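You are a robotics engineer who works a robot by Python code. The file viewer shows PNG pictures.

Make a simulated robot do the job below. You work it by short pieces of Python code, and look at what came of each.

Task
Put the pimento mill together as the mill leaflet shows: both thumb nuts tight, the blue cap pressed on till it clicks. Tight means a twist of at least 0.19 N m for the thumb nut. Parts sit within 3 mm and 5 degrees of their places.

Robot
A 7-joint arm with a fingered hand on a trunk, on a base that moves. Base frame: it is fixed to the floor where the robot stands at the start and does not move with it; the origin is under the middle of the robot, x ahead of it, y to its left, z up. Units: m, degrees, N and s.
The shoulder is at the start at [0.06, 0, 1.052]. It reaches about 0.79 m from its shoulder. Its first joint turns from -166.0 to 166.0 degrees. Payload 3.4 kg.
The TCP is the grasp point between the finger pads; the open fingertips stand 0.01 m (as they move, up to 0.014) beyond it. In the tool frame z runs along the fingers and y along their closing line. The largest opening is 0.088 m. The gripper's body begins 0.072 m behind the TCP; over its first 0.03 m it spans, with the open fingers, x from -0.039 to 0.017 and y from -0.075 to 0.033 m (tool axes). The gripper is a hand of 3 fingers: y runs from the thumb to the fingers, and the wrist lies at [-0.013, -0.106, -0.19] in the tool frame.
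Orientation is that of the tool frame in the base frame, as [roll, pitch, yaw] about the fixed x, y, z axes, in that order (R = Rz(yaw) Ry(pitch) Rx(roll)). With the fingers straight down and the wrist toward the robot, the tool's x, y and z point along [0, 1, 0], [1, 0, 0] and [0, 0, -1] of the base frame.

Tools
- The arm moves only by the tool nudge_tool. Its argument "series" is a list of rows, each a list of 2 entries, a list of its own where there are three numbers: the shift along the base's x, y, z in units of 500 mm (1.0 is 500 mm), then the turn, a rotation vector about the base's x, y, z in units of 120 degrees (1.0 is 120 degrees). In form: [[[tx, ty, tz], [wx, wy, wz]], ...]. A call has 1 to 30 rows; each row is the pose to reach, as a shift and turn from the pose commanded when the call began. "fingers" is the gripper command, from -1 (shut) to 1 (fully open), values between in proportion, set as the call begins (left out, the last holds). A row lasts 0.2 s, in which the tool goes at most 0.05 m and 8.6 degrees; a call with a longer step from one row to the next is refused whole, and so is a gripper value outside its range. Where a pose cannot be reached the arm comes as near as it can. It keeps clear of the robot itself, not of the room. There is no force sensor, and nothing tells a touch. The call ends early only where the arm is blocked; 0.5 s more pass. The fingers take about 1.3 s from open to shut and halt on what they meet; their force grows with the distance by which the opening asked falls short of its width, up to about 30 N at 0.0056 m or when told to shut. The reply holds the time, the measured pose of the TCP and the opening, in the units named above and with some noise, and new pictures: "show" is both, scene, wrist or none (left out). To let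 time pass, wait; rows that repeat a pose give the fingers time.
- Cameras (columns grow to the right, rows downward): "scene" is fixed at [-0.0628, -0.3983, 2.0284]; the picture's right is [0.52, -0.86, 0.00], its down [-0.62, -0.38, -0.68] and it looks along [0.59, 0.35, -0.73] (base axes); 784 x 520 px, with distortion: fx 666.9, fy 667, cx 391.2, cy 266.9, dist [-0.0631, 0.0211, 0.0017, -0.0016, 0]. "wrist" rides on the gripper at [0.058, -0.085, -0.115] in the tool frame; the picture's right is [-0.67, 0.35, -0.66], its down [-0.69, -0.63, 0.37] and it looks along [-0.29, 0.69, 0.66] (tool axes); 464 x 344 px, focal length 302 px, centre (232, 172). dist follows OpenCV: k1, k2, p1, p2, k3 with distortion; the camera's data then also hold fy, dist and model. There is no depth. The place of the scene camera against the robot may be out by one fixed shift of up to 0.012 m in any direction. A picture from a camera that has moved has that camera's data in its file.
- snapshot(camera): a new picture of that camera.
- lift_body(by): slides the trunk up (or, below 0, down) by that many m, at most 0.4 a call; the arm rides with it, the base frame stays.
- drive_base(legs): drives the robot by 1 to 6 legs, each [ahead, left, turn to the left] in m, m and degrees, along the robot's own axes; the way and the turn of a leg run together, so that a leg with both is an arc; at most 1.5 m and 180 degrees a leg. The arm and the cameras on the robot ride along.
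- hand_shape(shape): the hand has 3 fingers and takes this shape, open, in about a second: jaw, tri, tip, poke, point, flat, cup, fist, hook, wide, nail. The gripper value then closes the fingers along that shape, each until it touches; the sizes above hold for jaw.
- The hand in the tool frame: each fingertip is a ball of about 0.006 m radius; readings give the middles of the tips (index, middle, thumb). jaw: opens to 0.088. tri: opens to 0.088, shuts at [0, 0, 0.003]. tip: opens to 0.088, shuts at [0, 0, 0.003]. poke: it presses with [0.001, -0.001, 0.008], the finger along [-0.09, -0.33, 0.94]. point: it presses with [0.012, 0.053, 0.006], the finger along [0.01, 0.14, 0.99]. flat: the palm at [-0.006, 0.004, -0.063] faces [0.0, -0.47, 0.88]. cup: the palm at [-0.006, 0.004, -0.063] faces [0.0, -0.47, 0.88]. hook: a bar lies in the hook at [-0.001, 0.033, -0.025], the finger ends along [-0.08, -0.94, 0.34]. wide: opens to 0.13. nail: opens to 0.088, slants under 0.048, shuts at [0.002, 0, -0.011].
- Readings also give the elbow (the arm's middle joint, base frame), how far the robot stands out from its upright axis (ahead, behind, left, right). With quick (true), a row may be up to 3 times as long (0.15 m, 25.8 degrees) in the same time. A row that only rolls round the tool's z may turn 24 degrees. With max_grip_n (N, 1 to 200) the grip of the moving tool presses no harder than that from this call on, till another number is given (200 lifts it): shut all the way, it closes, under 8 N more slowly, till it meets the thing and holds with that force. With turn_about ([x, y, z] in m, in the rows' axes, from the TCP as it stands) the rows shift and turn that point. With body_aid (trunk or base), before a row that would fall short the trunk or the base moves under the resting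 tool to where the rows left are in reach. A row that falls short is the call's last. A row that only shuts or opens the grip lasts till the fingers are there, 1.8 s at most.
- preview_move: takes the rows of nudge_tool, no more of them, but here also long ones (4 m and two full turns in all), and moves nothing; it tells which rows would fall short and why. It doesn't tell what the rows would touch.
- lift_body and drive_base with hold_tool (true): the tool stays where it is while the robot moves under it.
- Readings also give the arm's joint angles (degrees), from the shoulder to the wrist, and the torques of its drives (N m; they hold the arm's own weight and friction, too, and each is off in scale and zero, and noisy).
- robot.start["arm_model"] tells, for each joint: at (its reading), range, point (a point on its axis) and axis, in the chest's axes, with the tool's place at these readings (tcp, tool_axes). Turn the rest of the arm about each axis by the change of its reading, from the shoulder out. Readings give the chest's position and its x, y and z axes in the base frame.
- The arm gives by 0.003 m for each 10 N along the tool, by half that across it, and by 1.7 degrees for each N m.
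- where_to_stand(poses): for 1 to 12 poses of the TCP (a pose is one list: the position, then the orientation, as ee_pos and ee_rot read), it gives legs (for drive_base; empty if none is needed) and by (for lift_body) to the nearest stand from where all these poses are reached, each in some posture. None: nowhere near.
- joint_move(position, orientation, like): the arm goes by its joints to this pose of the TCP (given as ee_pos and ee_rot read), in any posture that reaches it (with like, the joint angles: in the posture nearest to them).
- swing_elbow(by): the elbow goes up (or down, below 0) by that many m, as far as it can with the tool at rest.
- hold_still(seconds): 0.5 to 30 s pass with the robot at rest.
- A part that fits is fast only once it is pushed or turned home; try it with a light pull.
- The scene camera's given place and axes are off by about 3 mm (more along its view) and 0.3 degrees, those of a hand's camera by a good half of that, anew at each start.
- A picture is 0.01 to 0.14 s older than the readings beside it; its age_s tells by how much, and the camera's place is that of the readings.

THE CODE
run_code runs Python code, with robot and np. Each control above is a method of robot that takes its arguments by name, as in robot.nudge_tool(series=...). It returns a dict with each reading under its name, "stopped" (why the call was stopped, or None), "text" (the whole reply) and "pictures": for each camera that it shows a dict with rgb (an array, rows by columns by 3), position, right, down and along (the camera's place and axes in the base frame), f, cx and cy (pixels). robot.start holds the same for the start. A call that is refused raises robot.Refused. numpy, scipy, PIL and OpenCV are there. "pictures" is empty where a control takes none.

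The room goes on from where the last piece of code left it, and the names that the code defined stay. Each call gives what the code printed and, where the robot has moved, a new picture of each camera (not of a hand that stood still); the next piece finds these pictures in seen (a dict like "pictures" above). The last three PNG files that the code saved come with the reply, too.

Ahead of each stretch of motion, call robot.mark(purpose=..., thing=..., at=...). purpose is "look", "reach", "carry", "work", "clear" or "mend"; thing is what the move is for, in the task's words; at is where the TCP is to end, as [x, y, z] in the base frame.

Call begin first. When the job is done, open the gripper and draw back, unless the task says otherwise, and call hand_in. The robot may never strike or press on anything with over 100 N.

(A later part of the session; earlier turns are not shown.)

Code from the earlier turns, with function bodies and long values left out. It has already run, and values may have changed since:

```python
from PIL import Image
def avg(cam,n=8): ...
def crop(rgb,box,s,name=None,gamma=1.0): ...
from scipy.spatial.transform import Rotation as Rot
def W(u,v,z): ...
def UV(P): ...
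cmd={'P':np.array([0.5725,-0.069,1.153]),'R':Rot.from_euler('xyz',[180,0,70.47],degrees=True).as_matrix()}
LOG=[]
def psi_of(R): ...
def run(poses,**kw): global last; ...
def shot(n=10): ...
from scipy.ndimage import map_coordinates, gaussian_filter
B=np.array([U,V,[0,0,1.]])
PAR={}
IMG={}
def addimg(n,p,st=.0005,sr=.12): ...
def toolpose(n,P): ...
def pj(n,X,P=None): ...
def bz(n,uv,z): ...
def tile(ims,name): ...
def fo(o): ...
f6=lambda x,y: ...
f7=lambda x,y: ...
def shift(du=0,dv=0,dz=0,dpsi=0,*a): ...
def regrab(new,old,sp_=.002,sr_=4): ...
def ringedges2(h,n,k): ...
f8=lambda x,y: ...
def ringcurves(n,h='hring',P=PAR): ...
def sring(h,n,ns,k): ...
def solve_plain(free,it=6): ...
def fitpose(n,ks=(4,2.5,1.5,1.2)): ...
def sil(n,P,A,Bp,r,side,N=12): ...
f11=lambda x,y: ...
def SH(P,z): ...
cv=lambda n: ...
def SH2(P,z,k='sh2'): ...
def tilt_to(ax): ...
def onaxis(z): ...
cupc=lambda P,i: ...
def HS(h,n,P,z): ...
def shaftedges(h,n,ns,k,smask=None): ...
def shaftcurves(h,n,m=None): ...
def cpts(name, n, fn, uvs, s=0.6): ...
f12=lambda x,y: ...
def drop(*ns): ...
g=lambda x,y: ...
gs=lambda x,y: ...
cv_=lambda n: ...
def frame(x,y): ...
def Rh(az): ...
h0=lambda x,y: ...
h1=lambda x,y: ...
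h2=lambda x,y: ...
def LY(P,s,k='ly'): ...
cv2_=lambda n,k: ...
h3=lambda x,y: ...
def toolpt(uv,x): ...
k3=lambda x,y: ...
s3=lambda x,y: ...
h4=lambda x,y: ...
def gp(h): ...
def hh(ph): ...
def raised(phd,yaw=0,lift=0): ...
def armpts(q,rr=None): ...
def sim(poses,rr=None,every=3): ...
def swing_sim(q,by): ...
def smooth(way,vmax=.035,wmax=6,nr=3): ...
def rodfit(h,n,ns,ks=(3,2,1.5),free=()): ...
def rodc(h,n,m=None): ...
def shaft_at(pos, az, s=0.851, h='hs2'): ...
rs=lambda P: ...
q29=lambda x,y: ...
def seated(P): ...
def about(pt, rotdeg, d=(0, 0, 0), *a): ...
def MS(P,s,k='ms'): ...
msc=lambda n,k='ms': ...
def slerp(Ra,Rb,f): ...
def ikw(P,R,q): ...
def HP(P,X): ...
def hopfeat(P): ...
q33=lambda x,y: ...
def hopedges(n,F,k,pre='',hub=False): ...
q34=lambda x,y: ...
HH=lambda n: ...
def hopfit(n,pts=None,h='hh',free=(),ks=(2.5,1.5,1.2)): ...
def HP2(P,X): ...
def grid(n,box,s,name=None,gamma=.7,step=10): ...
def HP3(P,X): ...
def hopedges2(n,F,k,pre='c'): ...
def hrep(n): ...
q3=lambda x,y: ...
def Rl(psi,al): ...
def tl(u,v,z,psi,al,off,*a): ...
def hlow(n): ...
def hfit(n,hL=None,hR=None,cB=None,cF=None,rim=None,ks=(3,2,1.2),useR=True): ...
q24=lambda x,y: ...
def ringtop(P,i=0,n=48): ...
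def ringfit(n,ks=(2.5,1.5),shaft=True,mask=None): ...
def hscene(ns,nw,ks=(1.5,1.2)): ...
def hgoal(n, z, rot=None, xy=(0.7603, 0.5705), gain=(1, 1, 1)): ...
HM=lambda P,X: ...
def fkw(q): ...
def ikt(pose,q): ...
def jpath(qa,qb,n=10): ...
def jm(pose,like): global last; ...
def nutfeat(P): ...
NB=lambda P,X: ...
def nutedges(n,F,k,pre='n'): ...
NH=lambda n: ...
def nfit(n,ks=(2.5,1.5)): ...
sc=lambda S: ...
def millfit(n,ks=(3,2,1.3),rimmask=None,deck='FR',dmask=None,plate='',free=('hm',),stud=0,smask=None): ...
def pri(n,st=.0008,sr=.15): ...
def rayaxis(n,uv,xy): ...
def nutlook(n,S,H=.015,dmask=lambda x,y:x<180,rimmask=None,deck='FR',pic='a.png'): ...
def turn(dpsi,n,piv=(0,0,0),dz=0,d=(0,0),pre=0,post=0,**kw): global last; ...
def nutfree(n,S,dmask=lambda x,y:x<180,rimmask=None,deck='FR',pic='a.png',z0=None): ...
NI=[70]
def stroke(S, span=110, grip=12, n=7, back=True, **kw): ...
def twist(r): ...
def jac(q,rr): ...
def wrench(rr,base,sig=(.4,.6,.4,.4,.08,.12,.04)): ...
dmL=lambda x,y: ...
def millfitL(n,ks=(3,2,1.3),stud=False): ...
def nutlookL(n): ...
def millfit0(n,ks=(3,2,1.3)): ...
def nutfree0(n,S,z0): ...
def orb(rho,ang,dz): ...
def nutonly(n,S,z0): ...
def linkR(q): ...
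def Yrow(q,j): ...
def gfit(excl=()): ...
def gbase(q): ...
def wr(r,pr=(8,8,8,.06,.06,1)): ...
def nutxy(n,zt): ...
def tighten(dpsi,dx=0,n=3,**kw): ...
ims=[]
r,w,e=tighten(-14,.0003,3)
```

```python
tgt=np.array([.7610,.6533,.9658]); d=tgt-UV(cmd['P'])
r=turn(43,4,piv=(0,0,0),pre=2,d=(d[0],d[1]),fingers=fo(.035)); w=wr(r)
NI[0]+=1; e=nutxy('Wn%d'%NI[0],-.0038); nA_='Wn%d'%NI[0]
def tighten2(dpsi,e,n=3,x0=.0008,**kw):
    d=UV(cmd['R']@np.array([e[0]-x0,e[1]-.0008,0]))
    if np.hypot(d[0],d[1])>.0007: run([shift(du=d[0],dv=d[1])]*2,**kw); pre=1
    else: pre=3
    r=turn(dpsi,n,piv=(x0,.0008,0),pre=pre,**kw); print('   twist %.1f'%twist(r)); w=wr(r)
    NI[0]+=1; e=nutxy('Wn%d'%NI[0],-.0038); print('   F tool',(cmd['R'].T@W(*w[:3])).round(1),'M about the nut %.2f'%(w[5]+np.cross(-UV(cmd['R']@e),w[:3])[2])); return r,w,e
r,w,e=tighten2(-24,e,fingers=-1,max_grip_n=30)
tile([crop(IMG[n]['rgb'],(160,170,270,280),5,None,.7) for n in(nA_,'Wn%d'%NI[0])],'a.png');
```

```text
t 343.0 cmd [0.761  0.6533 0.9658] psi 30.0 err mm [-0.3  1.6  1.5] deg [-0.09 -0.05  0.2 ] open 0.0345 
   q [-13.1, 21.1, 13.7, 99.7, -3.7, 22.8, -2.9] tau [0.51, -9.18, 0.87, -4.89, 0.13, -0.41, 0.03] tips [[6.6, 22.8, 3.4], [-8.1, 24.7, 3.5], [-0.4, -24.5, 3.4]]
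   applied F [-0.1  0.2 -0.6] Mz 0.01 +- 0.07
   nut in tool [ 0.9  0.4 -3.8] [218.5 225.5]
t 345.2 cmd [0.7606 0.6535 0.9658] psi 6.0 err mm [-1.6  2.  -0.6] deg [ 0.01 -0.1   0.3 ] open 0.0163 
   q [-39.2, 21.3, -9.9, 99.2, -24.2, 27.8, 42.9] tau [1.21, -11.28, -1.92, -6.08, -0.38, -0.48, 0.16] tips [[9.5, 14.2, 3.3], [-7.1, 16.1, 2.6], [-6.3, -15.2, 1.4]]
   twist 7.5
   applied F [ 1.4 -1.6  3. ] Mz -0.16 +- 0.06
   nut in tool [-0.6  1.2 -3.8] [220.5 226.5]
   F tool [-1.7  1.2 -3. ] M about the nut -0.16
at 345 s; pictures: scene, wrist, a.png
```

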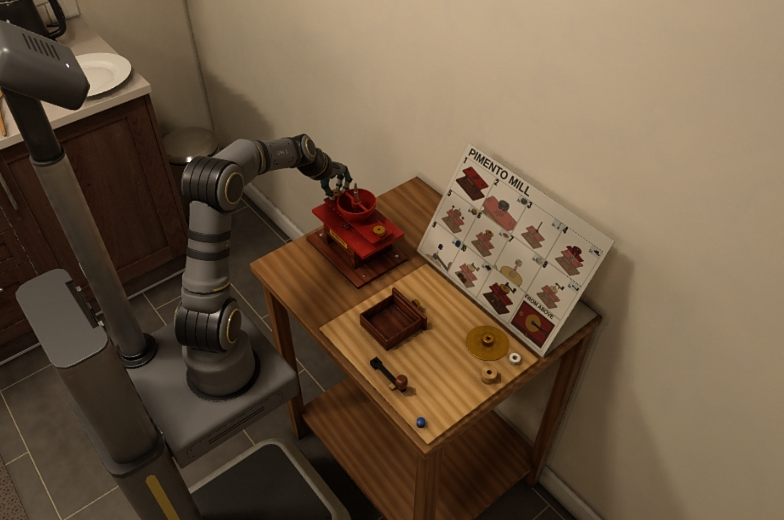

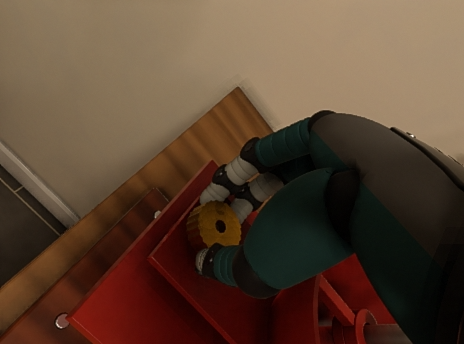

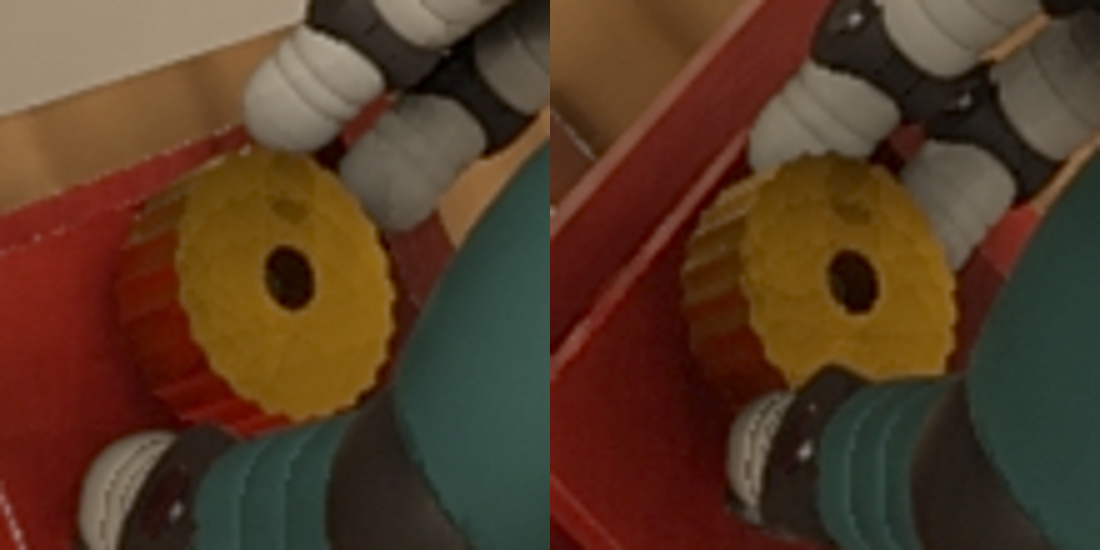

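```python
r,w,e=tighten(-14,.0005,3); crop(IMG['Wn%d'%NI[0]]['rgb'],(160,170,270,280),6,'a.png',.7);
```

```text
t 346.4 cmd [0.7603 0.6542 0.9658] psi -8.0 err mm [-0.5 -2.  -0.3] deg [-0.21 -0.07  0.4 ] open 0.0154 
   q [-47.8, 24.2, -16.8, 95.9, -29.8, 35.9, 62.1] tau [-1.93, -10.61, 0.52, -6.26, 0.17, -0.8, 0.39] tips [[9.0, 15.1, 2.5], [-2.5, 16.0, 3.3], [-5.0, -15.5, 1.2]]
   twist 8.2
   applied F [-0.8  3.9  2. ] Mz -0.29 +- 0.06
   nut in tool [ 1.8  0.3 -3.8] [216.5 225.5]
   F tool [ 3.7 -1.4 -2. ] M about the nut -0.29
at 346 s; pictures: scene, wrist, a.png
```

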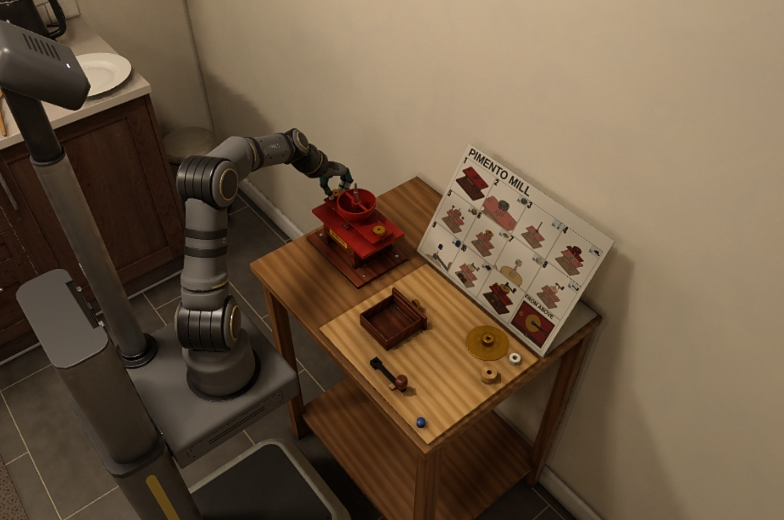

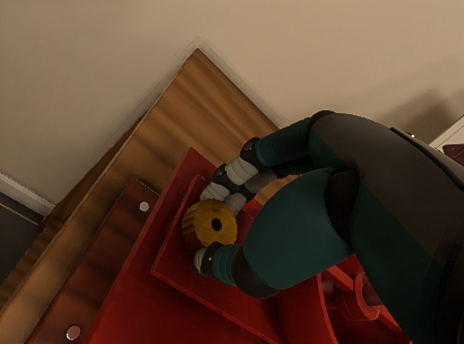

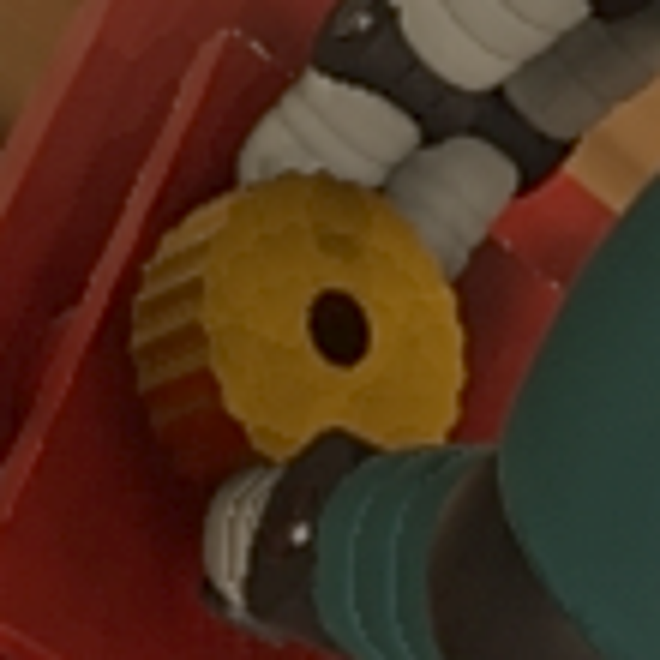

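```python
r,w,e=tighten(-10,.0012,2); crop(IMG['Wn%d'%NI[0]]['rgb'],(160,170,270,280),6,'a.png',.7);
```

```text
t 347.4 cmd [0.7603 0.6555 0.9658] psi -18.0 err mm [-2.3 -5.1  0.7] deg [-0.28 -0.22  0.2 ] open 0.0165 
   q [-51.5, 26.9, -19.8, 92.7, -31.0, 42.6, 72.8] tau [-3.94, -11.24, 2.49, -7.51, 0.31, -1.97, 0.33] tips [[4.0, 15.9, 2.9], [-7.3, 12.6, 1.1], [-6.2, -13.5, 1.0]]
   twist 4.6
   applied F [1.  9.  1.6] Mz -0.03 +- 0.06
   nut in tool [ 4.6 -0.  -3.8] [212.5 222.5]
   F tool [ 8.9 -1.9 -1.6] M about the nut -0.04
at 347 s; pictures: scene, wrist, a.png
```

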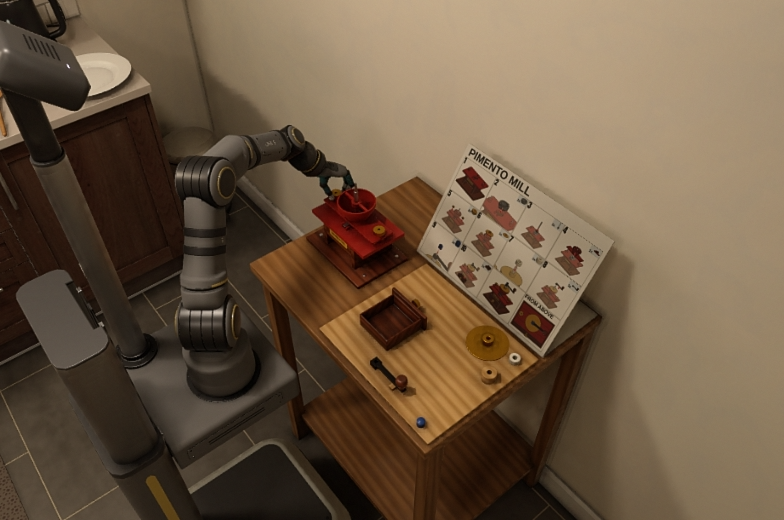

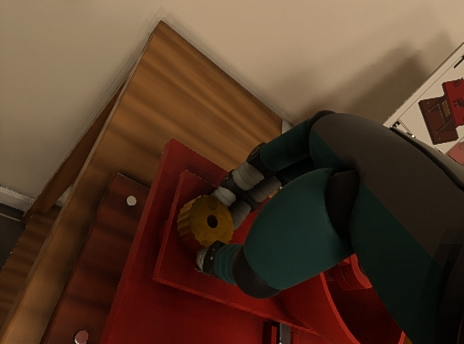

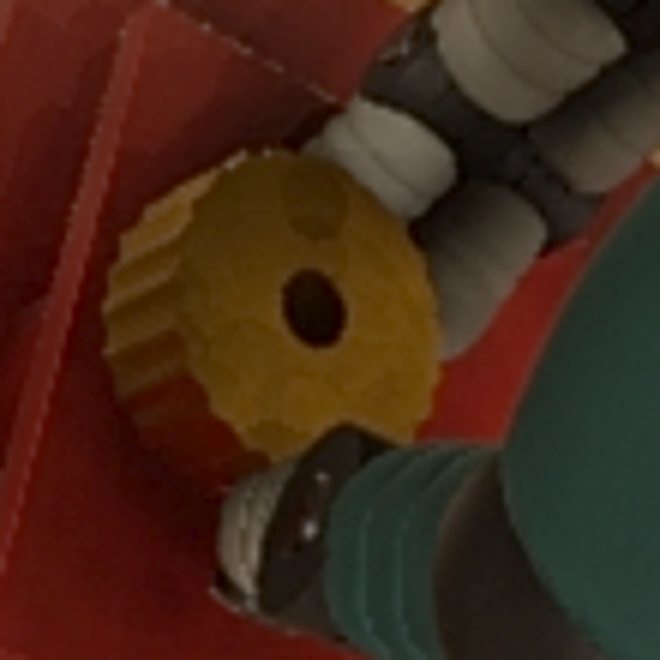

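```python
tgt=np.array([.7606,.6542,.9656]); d=tgt-UV(cmd['P'])
r=turn(50,4,piv=(0,0,0),pre=2,d=(d[0],d[1]),dz=d[2],fingers=fo(.035)); w=wr(r)
NI[0]+=1; e=nutxy('Wn%d'%NI[0],-.0038); nA_='Wn%d'%NI[0]
r,w,e=tighten2(-34,e,n=4,x0=-.0003,fingers=-1,max_grip_n=28)
tile([crop(IMG[n]['rgb'],(160,170,270,280),5,None,.7) for n in(nA_,'Wn%d'%NI[0])],'a.png');
```

```text
t 349.9 cmd [0.7606 0.6542 0.9656] psi 32.0 err mm [-1.   0.6 -0.8] deg [-0.15 -0.33 -0.1 ] open 0.0352 
   q [-11.9, 21.2, 14.8, 99.9, -1.8, 22.6, -6.7] tau [0.47, -9.26, 1.04, -4.39, 0.11, -0.48, 0.03] tips [[7.5, 23.9, 2.3], [-6.9, 23.2, 2.9], [-0.5, -25.4, 2.5]]
   applied F [ 0.4  0.5 -1.4] Mz 0.02 +- 0.07
   nut in tool [-0.3  1.1 -3.8] [220.5 226.5]
t 352.3 cmd [0.7606 0.6547 0.9656] psi -2.0 err mm [-0.8  2.2  0.4] deg [ 0.2  -0.11  0.1 ] open 0.0166 
   q [-45.9, 22.9, -15.8, 97.5, -27.1, 31.7, 54.5] tau [1.26, -9.86, -1.92, -4.57, -0.23, 0.33, 0.1] tips [[7.4, 13.3, 3.0], [-2.0, 16.1, 3.0], [-6.9, -15.0, 2.3]]
   twist 9.6
   applied F [-1.7 -2.7  1.2] Mz -0.19 +- 0.06
   nut in tool [-1.   0.2 -3.8] [220.5 228.5]
   F tool [-2.7 -1.6 -1.2] M about the nut -0.19
at 352 s; pictures: scene, wrist, a.png
```

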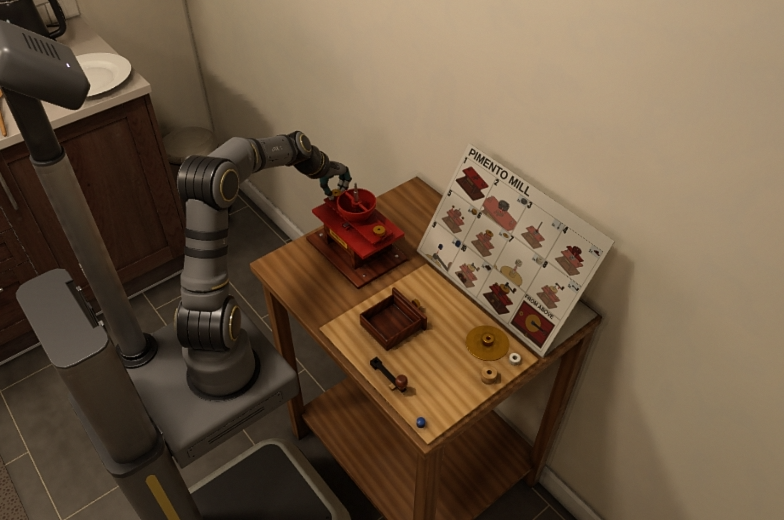

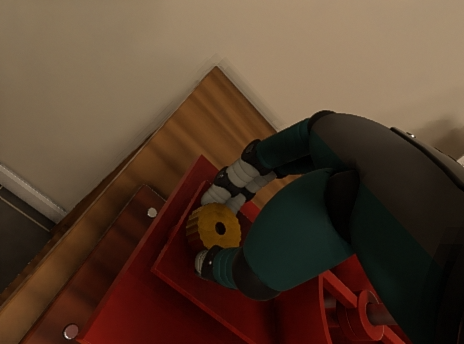

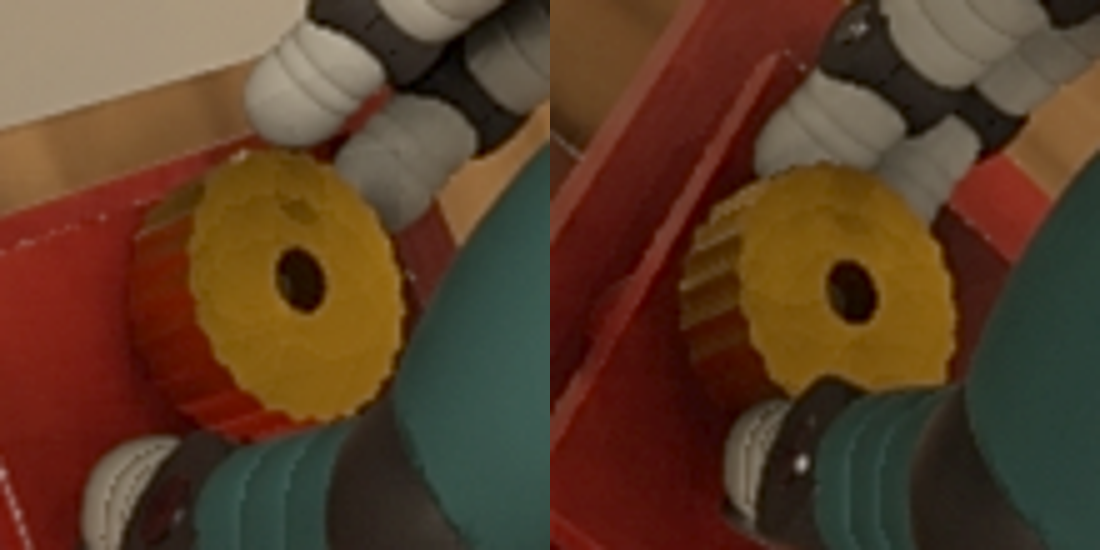

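```python
r=run([shift()]*2,fingers=fo(.036)); w=wr(r)
NI[0]+=1; e=nutxy('Wn%d'%NI[0],-.0038); IMG['Wn%d'%NI[0]]=shot(10)
ns=[n for n in IMG if n.startswith('Wn')]; print(ns,[round(psi_of(IMG[n]['cmd'][1])) for n in ns],[LOG[IMG[n]['log']]['r']['opening'] for n in ns])
def polar(n,zt=None,S=(.7598,.6547,.9691)):
    # nut top in polar form, world angles; centre from the hole
    g=IMG[n]['f32'].sum(2); t,R=toolpose(n,PAR)
    uv0=pj(n,np.array(S))[0]; x0,y0=int(uv0[0]),int(uv0[1]); gg=gaussian_filter(g,2)[y0-12:y0+13,x0-12:x0+13]; iy,ix=np.unravel_index(np.argmin(gg),gg.shape)
    c=bz(n,(x0-12+ix+.5,y0-12+iy+.5),S[2]); an=np.radians(np.arange(0,360,1.))
    def samp(c,rs_):
        X=c+np.stack([rs_[:,None]*np.cos(an),rs_[:,None]*np.sin(an),np.zeros((len(rs_),360))],-1); uv=pj(n,X.reshape(-1,3))-.5
        return np.stack([map_coordinates(IMG[n]['f32'][...,k],[uv[:,1],uv[:,0]],order=3) for k in range(3)],-1).reshape(len(rs_),360,3)
    from scipy.optimize import minimize
    f=lambda d:samp(c+[d[0]*1e-3,d[1]*1e-3,0],np.array([.002,.0026,.003])).sum()
    d=minimize(f,[0,0],method='Nelder-Mead',options=dict(xatol=.02,initial_simplex=[[0,0],[.3,0],[0,.3]])).x
    return samp(c+[d[0]*1e-3,d[1]*1e-3,0],np.arange(.004,.0152,.0002))
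use=['W99','W100','W101']+[n for n in ns if LOG[IMG[n]['log']]['r']['opening']>.03]; print(use)
POL={n:polar(n) for n in use}
im=np.vstack([np.clip(POL[n]/POL[n][:40].mean()*95,0,255) for n in use]).astype(np.uint8)
Image.fromarray(im).resize((1440,im.shape[0]*3),Image.BICUBIC).save('a.png')
```

```text
t 353.8 cmd [0.7606 0.6547 0.9656] psi -2.0 err mm [-1.4  2.   0.4] deg [ 0.1 -0.  -0.1] open 0.0369 
   q [-45.9, 23.0, -15.8, 97.4, -27.1, 32.0, 54.5] tau [0.1, -9.8, -0.64, -4.6, -0.12, -0.33, 0.06] chest z 1.0518
   applied F [-0.3  0.2 -0.3] Mz -0.01 +- 0.06
   nut in tool [-0.2  0.8 -3.8] [219.5 226.5]
['Wn84', 'Wn85', 'Wn86', 'Wn87', 'Wn88', 'Wn89', 'Wn90', 'Wn91', 'Wn92', 'Wn93'] [13, 1, -13, 30, 6, -8, -18, 32, -2, -2] [0.0201, 0.0195, 0.0198, 0.0345, 0.0163, 0.0154, 0.0165, 0.0352, 0.0166, 0.0369]
['W99', 'W100', 'W101', 'Wn87', 'Wn91', 'Wn93']
at 354 s; pictures: scene, wrist, a.png
```

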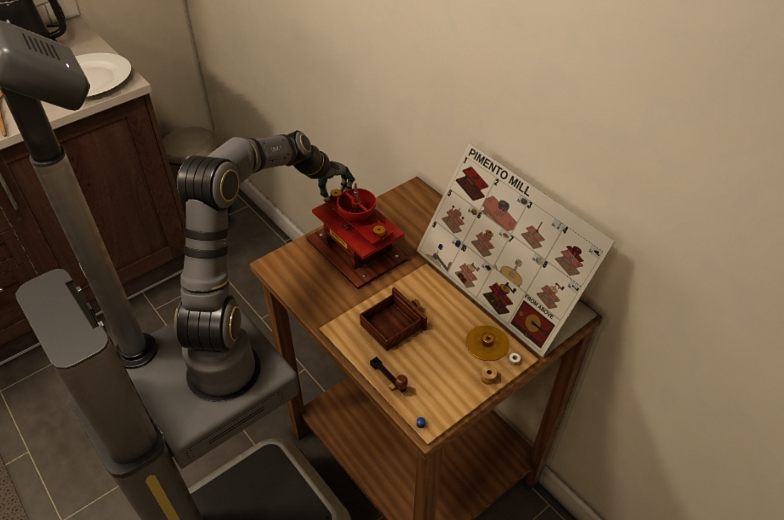

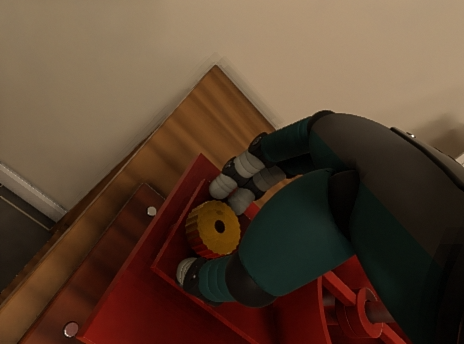

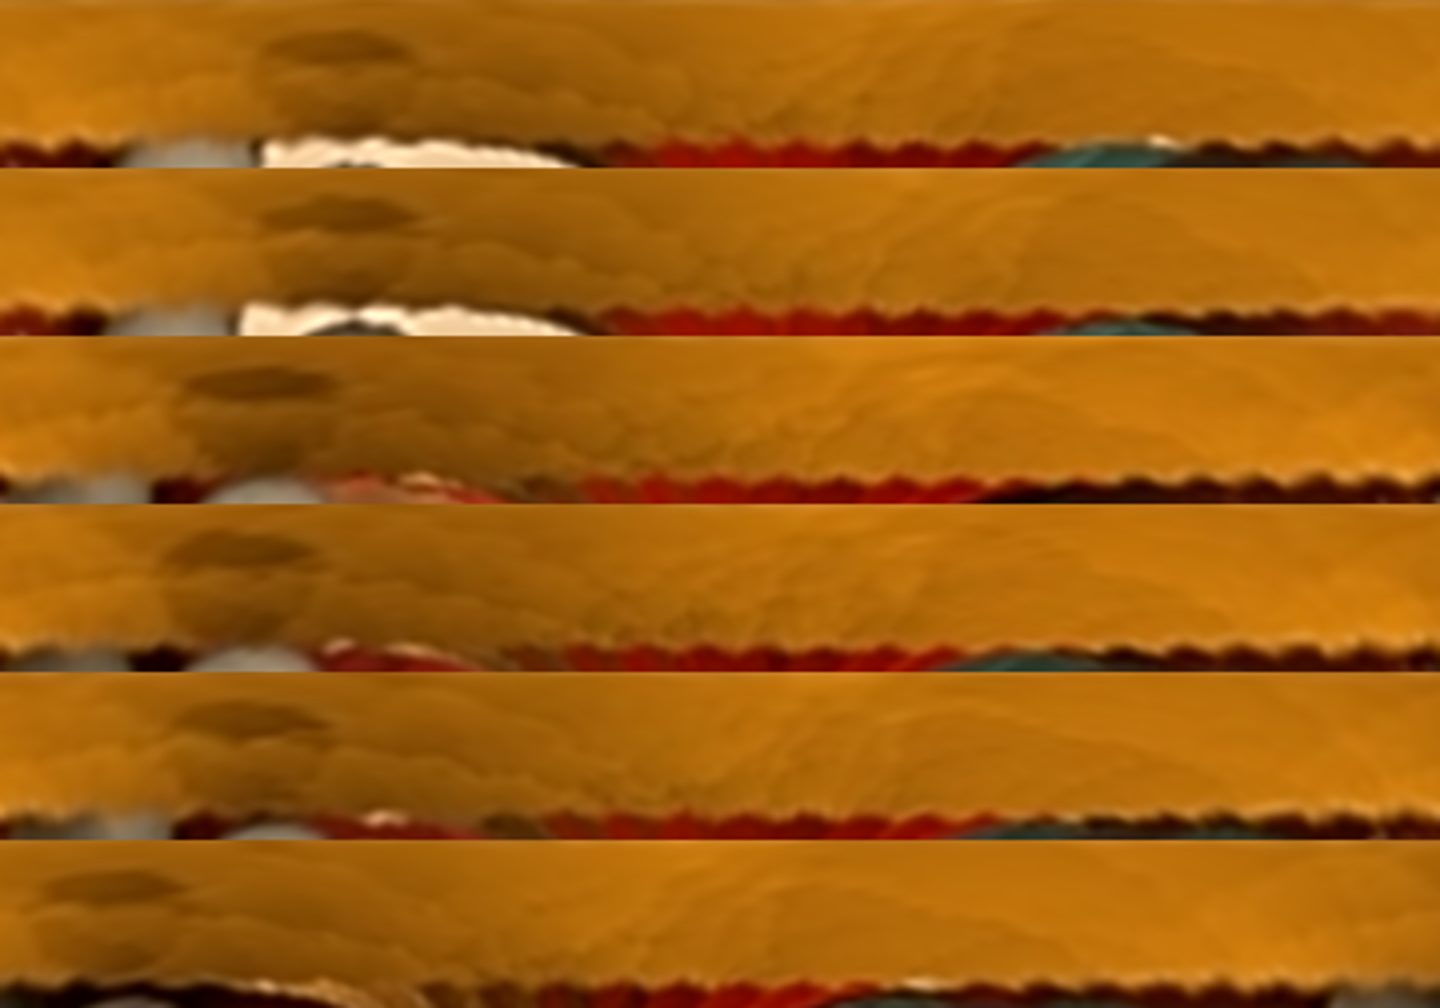

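```python
def kphase(Pl,secs):
    out=[]
    g=Pl[44:51,:,1].mean(0)
    for a,b in secs:
        an=np.arange(a,b); y=g[an%360]; y=y-gaussian_filter(y,7,mode='nearest'); w=np.hanning(len(y)); z=(y*w*np.exp(-24j*np.radians(an))).sum()/w.sum()
        out.append((round(float(-np.degrees(np.angle(z))/24%15),1),round(abs(z),1)))
    return out
for n in use: print(n,kphase(POL[n],[(150,210),(180,235),(295,355)]))
```

```text
W99 [(11.3, np.float64(3.6)), (11.6, np.float64(4.8)), (11.0, np.float64(5.5))]
W100 [(12.7, np.float64(3.5)), (13.1, np.float64(4.6)), (12.4, np.float64(4.9))]
W101 [(6.7, np.float64(3.0)), (7.2, np.float64(3.7)), (6.6, np.float64(6.7))]
Wn87 [(3.3, np.float64(3.9)), (3.6, np.float64(3.2)), (2.9, np.float64(5.6))]
Wn91 [(13.8, np.float64(3.5)), (13.9, np.float64(4.1)), (13.5, np.float64(5.3))]
Wn93 [(12.5, np.float64(4.3)), (13.0, np.float64(3.8)), (12.1, np.float64(4.7))]
at 354 s; pictures: none, as the robot has not moved
```

```python
rn=[n for n in IMG if n[0]=='W' and n[1:].isdigit() and 76<=int(n[1:])<=90]; print(rn)
for n in rn:
    if 't_'+n not in PAR: continue
    z=PAR['nS'][2]; zz=.9694+max(0,(82-int(n[1:])))*.0003
    P_=polar(n,S=(.7596,.4853,zz)); print(n,round(psi_of(IMG[n]['cmd'][1])),kphase(P_,[(150,210),(180,235),(295,355)] if n!='W90' else [(100,160),(130,185),(250,310)]))
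```

```text
['W76', 'W77', 'W78', 'W79', 'W80', 'W81', 'W82', 'W90']
W76 42 [(4.7, np.float64(2.9)), (4.8, np.float64(4.1)), (4.7, np.float64(5.2))]
W77 42 [(12.6, np.float64(3.4)), (12.6, np.float64(3.2)), (11.8, np.float64(5.3))]
W78 42 [(12.1, np.float64(3.9)), (12.1, np.float64(3.8)), (11.2, np.float64(4.1))]
W79 42 [(8.8, np.float64(4.0)), (8.5, np.float64(3.8)), (8.6, np.float64(5.3))]
W80 42 [(5.9, np.float64(3.5)), (5.7, np.float64(3.8)), (5.0, np.float64(5.2))]
W81 42 [(9.4, np.float64(3.1)), (9.3, np.float64(3.7)), (8.9, np.float64(6.0))]
W82 42 [(10.4, np.float64(3.3)), (10.4, np.float64(3.7)), (9.9, np.float64(4.5))]
W90 -8 [(2.1, np.float64(3.8)), (2.0, np.float64(4.2)), (6.8, np.float64(2.5))]
at 354 s; pictures: none, as the robot has not moved
```

```python
import inspect
S110=avg('scene',12); addimg('S110',S110)
crop(S110['rgb'],(0,0,784,520),1.6,'s.png',.8)
```

```text
at 354 s; pictures: s.png
```

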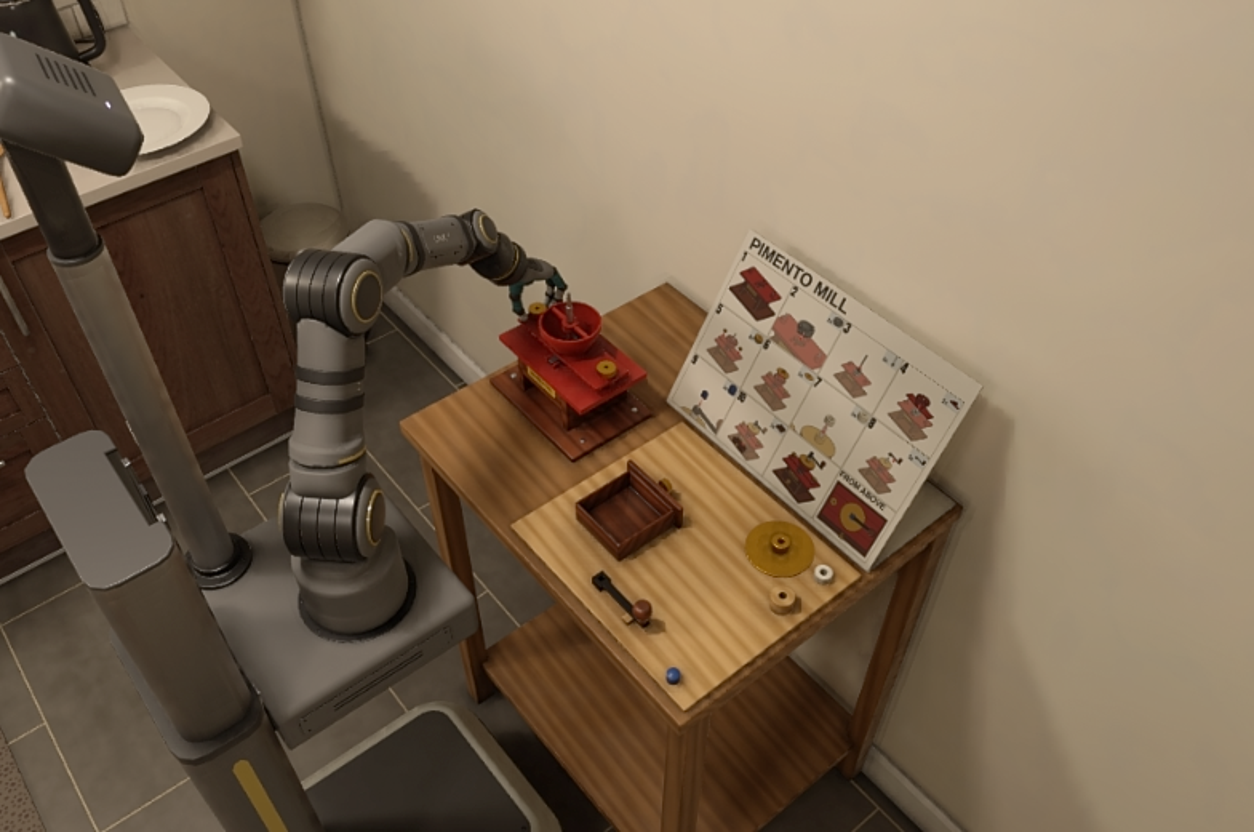

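```python
print(list(IMG.keys()))
print([k for k in PAR if not(k.startswith('t_') or k.startswith('r_'))])
crop(S110['rgb'],(410,135,620,365),5,'a.png',.9)
crop(S110['rgb'],(345,275,535,445),6,'b.png',.8)
crop(S110['rgb'],(295,160,420,295),8,'c.png',.6)
```

```text
['S0', 'W0', 'W1', 'W2', 'W3', 'W4', 'W5', 'W6', 'W7', 'W8', 'S8', 'W9', 'S9', 'W10', 'S10', 'W11', 'W12', 'W13', 'W14', 'S14', 'W15', 'S15', 'W16', 'W17', 'W18', 'S18', 'W19', 'S19', 'W20', 'W21', 'W22', 'W21b', 'W23', 'S23', 'W24', 'W25', 'W26', 'W27', 'S27', 'W28', 'S28', 'W29', 'S29', 'W30', 'S30', 'W31', 'W32', 'S32', 'W33', 'S33', 'W34', 'W35', 'S35', 'W36', 'W37', 'W38', 'W39', 'W40', 'W41', 'W42', 'W43', 'W44', 'W45', 'W46', 'W47', 'S47', 'W48', 'W49', 'W50', 'W51', 'W52', 'W53', 'W54', 'S54', 'W55', 'S55', 'W56', 'W57', 'S57', 'W58', 'W59', 'W60', 'S60', 'W61', 'W62', 'W63', 'W64', 'S64', 'W65', 'W66', 'W67', 'W68', 'W69', 'W70', 'W71', 'W72', 'W73', 'W74', 'W75', 'W76', 'W77', 'W78', 'W79', 'W80', 'W81', 'W82', 'Wt', 'W90', 'W91', 'W92', 'W93', 'W94', 'W95', 'W96', 'W97', 'W98', 'W99', 'W100', 'W101', 'Wn84', 'Wn85', 'Wn86', 'Wn87', 'Wn88', 'Wn89', 'Wn90', 'Wn91', 'Wn92', 'Wn93', 'S110']
['mt', 'mr', 'st', 'sr', 'nutA', 'nutB', 'spacer', 'lid', 'holeR', 'holeL', 'hub', 'pc1', 'pc2', 'pc3', 'shafttop', 'fa1', 'fa2', 'fa3', 'fa4', 'pc4', 'scFR', 'scBR', 'scFL', 'dBR', 'dFR', 'dBL', 'studR', 'dr1', 'dr2', 'dr3', 'dr4', 'crankhole', 'lf9', 'lfBL', 'zpl', 'zdeck', 'ring', 'ringr', 'tipr', 'tipoff', 'lug', 'ringh', 'hole', 'mill', 'md', 'stud', 'hring_t', 'hring_r', 'h2_t', 'h2_r', 'rbot', 'sdr', 'h3_t', 'h3_r', 'sh', 'shd', 'lidr', 'spr', 'sh2', 'cup', 'cone', 'hs_t', 'hs_r', 'ly', 'sbot', 'hs2_t', 'hs2_r', 'ly2', 'ly3', 'ly4', 'rseat', 'ms', 'hop', 'hd', 'hh_t', 'hh_r', 'band', 'hop2', 'hop3', 'hm', 'nd',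 'nB', 'nh_t', 'nh_r', 'nS']
at 354 s; pictures: a.png, b.png, c.png
```

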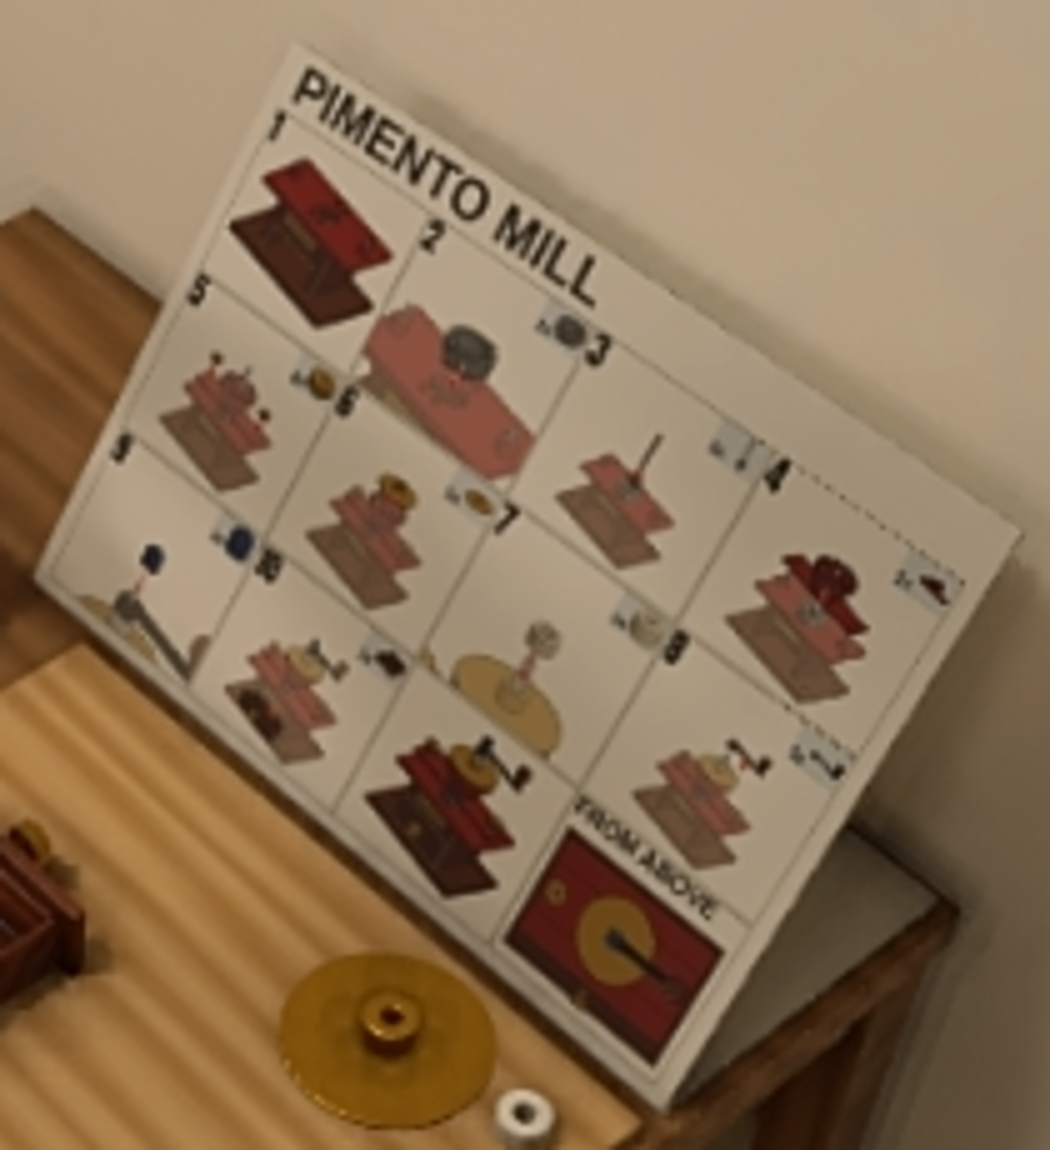

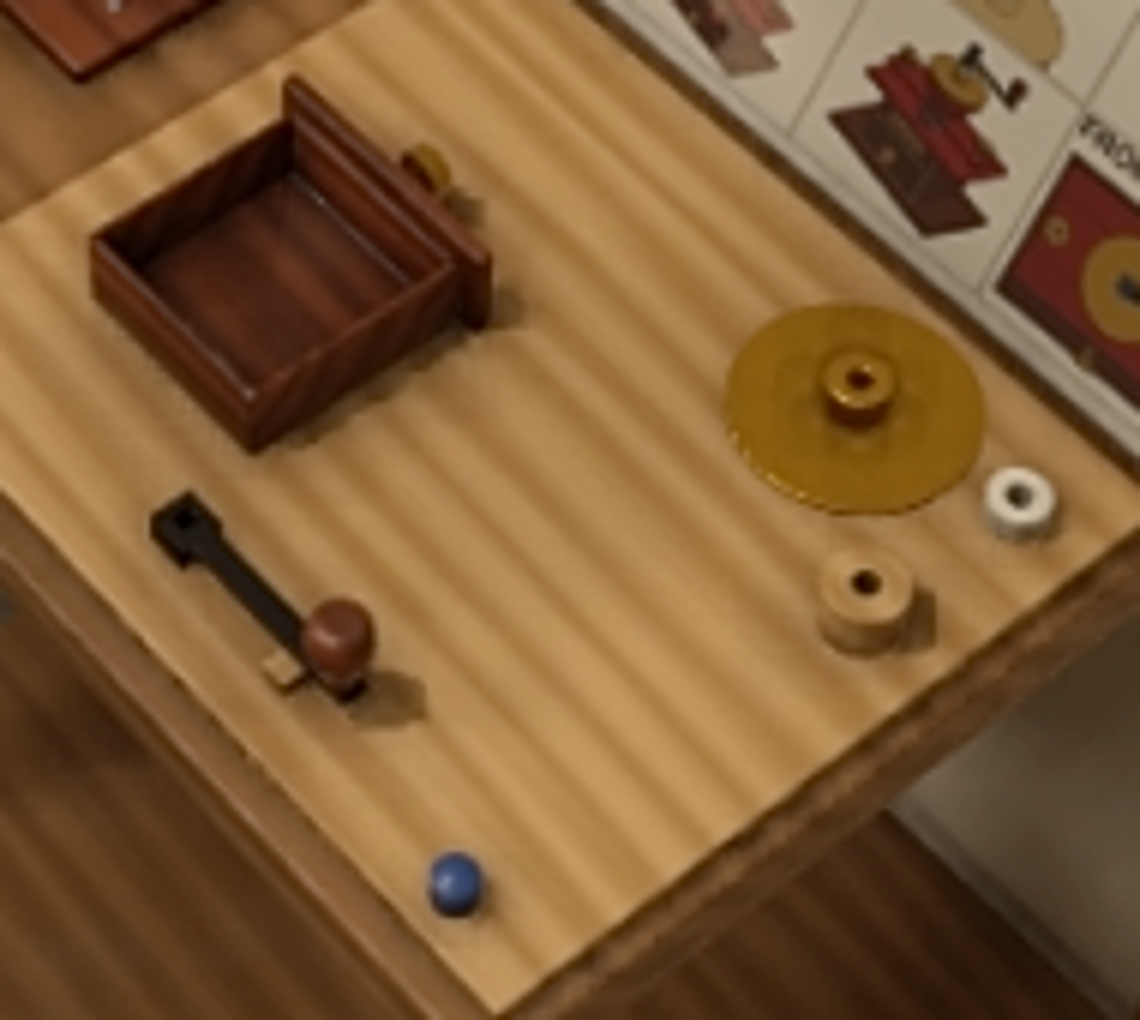

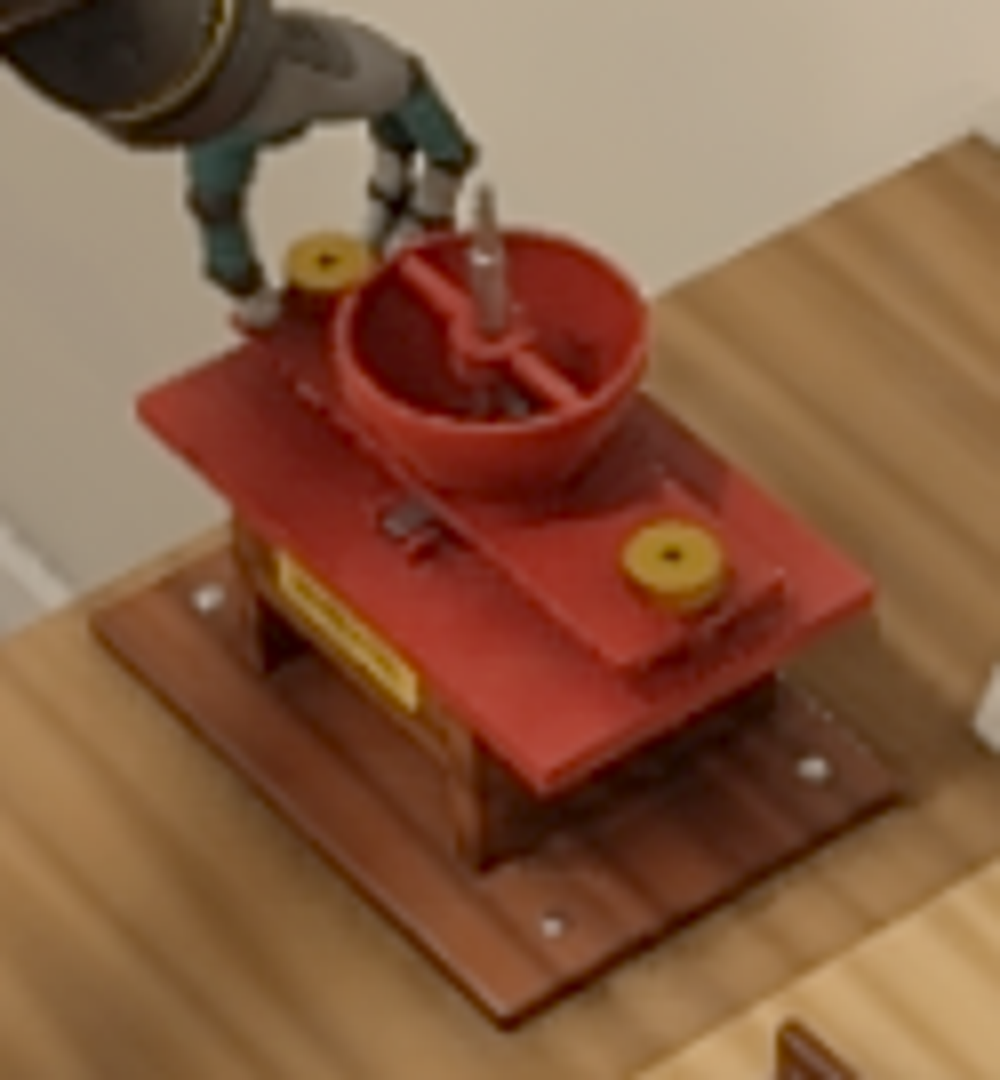

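```python
for i in range(len(LOG)-42,len(LOG)):
    l=LOG[i]; r=l['r']
    J=jac(r['joint angles'],r); J=np.vstack([B@J[:3],B@J[3:]]); d=np.array(r['joint torques'])-gbase(r['joint angles']); s=np.array([.4,.55,.4,.35,.08,.1,.04])
    A=J.T/s[:,None]; Ci=np.linalg.inv(A.T@A+np.diag(1/np.array((8,8,8,.06,.06,1))**2)); w=Ci@A.T@(d/s)
    Rm=Rot.from_euler('xyz',r['ee_rot'],degrees=True).as_matrix(); er=np.degrees(Rot.from_matrix(Rm@l['R'].T).as_rotvec())
    print(i,r['time_s'],UV(l['P']).round(4),'psi %.0f'%psi_of(l['R']),'o',r['opening'],'tw %.1f'%twist(r),'F',w[:3].round(1),'Mz %.2f'%w[5],'erz %.2f'%er[2])
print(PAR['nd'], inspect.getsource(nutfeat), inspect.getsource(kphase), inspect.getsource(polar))
```

```text
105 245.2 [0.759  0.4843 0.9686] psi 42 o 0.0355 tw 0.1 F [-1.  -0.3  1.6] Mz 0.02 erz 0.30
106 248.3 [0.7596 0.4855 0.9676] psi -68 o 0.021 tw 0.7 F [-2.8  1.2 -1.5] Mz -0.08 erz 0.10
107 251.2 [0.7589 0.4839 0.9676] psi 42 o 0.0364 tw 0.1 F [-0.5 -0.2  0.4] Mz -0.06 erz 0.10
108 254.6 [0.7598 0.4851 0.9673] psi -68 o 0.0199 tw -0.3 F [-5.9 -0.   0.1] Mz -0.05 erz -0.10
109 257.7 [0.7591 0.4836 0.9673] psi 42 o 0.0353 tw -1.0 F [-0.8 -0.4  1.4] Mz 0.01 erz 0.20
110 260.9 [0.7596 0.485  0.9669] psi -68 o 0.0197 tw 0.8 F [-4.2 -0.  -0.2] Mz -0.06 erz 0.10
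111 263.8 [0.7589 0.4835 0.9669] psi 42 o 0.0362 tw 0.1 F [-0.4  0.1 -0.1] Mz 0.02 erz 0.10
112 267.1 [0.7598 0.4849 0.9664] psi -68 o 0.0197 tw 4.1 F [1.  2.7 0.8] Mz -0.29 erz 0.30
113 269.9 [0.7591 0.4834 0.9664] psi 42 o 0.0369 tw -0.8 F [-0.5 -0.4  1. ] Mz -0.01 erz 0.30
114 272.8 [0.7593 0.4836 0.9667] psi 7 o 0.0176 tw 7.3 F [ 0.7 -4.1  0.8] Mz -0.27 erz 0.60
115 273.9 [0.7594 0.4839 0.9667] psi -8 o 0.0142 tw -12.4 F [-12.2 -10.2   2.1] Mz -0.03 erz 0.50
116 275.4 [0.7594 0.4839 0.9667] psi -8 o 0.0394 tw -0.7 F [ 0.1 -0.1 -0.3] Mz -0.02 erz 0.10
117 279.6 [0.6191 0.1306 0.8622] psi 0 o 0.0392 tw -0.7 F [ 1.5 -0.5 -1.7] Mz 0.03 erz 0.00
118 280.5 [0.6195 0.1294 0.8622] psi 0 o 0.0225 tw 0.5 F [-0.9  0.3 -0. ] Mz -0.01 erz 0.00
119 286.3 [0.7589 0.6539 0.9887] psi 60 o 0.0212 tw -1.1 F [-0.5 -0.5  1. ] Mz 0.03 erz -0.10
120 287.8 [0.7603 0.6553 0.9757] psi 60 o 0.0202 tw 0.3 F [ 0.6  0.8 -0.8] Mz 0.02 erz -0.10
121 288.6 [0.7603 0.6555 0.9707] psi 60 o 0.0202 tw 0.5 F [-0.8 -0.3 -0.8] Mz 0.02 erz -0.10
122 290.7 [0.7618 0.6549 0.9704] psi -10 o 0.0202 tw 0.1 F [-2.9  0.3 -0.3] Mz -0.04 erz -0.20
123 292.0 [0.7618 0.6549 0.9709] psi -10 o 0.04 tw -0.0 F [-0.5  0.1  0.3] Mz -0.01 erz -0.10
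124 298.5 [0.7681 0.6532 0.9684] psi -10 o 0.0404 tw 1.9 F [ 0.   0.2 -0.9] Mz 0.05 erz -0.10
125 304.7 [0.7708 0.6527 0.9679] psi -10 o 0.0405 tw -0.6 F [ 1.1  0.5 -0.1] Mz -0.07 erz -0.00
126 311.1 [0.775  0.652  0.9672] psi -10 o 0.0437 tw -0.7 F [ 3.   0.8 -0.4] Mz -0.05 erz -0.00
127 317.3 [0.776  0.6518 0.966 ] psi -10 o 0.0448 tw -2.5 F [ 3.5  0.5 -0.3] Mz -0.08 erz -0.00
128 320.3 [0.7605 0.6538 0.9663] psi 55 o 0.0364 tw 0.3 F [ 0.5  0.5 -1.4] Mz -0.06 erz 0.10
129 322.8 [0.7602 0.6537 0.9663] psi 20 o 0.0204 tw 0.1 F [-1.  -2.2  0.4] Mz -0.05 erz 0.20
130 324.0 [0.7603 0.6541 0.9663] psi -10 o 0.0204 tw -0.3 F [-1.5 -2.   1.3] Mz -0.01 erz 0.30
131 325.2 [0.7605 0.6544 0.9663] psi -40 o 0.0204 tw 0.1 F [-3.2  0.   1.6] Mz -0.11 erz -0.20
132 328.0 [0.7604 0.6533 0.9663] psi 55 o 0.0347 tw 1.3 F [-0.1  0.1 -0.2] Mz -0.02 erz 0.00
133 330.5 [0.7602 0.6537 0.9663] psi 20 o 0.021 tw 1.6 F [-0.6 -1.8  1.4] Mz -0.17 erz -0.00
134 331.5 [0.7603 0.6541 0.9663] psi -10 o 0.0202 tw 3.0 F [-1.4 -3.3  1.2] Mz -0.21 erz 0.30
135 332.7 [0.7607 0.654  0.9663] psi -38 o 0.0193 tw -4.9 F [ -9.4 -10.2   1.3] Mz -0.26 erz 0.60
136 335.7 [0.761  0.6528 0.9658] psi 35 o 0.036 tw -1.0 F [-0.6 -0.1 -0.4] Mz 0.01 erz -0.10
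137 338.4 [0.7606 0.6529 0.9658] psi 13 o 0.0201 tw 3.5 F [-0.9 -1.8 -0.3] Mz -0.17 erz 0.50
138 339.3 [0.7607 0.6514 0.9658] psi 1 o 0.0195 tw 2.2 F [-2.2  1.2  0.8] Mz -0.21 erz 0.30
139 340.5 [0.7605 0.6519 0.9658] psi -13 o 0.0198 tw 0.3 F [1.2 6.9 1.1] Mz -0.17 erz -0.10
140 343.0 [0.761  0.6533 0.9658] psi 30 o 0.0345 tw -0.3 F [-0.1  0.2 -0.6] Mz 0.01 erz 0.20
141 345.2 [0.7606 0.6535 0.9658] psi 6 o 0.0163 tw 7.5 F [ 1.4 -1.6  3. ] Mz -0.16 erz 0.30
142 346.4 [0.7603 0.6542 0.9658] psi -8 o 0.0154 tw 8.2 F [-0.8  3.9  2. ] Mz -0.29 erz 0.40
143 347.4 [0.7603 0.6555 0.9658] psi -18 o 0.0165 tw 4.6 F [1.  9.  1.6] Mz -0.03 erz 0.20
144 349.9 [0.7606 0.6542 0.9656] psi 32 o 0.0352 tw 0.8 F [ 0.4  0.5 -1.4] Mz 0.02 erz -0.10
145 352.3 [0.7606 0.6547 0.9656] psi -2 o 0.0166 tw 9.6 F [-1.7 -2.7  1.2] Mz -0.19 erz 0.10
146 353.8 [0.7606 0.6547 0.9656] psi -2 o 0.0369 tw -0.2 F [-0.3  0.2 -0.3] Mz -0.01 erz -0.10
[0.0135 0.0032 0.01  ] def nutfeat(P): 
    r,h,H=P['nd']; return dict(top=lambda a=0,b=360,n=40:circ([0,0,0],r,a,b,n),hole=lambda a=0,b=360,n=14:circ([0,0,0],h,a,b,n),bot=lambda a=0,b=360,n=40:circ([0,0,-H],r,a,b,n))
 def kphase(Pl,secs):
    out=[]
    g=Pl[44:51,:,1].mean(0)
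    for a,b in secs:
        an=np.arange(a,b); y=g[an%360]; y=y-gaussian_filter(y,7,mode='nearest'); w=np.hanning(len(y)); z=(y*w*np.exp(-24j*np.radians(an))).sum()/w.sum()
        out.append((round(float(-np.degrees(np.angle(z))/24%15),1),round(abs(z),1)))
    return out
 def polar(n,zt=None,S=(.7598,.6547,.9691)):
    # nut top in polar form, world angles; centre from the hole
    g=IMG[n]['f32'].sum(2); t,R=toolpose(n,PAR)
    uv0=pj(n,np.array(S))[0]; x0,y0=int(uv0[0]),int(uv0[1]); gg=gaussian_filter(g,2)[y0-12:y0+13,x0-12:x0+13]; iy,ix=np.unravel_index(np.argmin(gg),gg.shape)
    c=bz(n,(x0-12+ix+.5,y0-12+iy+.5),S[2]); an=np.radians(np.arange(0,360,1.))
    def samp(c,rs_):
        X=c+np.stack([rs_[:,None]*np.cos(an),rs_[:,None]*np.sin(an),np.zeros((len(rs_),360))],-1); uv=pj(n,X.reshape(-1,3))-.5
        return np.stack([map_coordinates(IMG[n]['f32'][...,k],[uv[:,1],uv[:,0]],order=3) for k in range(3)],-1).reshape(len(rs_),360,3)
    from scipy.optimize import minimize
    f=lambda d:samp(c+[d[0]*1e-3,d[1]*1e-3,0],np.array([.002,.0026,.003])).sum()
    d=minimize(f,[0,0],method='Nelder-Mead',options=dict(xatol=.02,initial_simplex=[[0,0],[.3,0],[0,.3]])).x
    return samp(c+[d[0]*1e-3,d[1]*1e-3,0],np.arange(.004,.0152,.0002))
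at 354 s; pictures: none, as the robot has not moved
```

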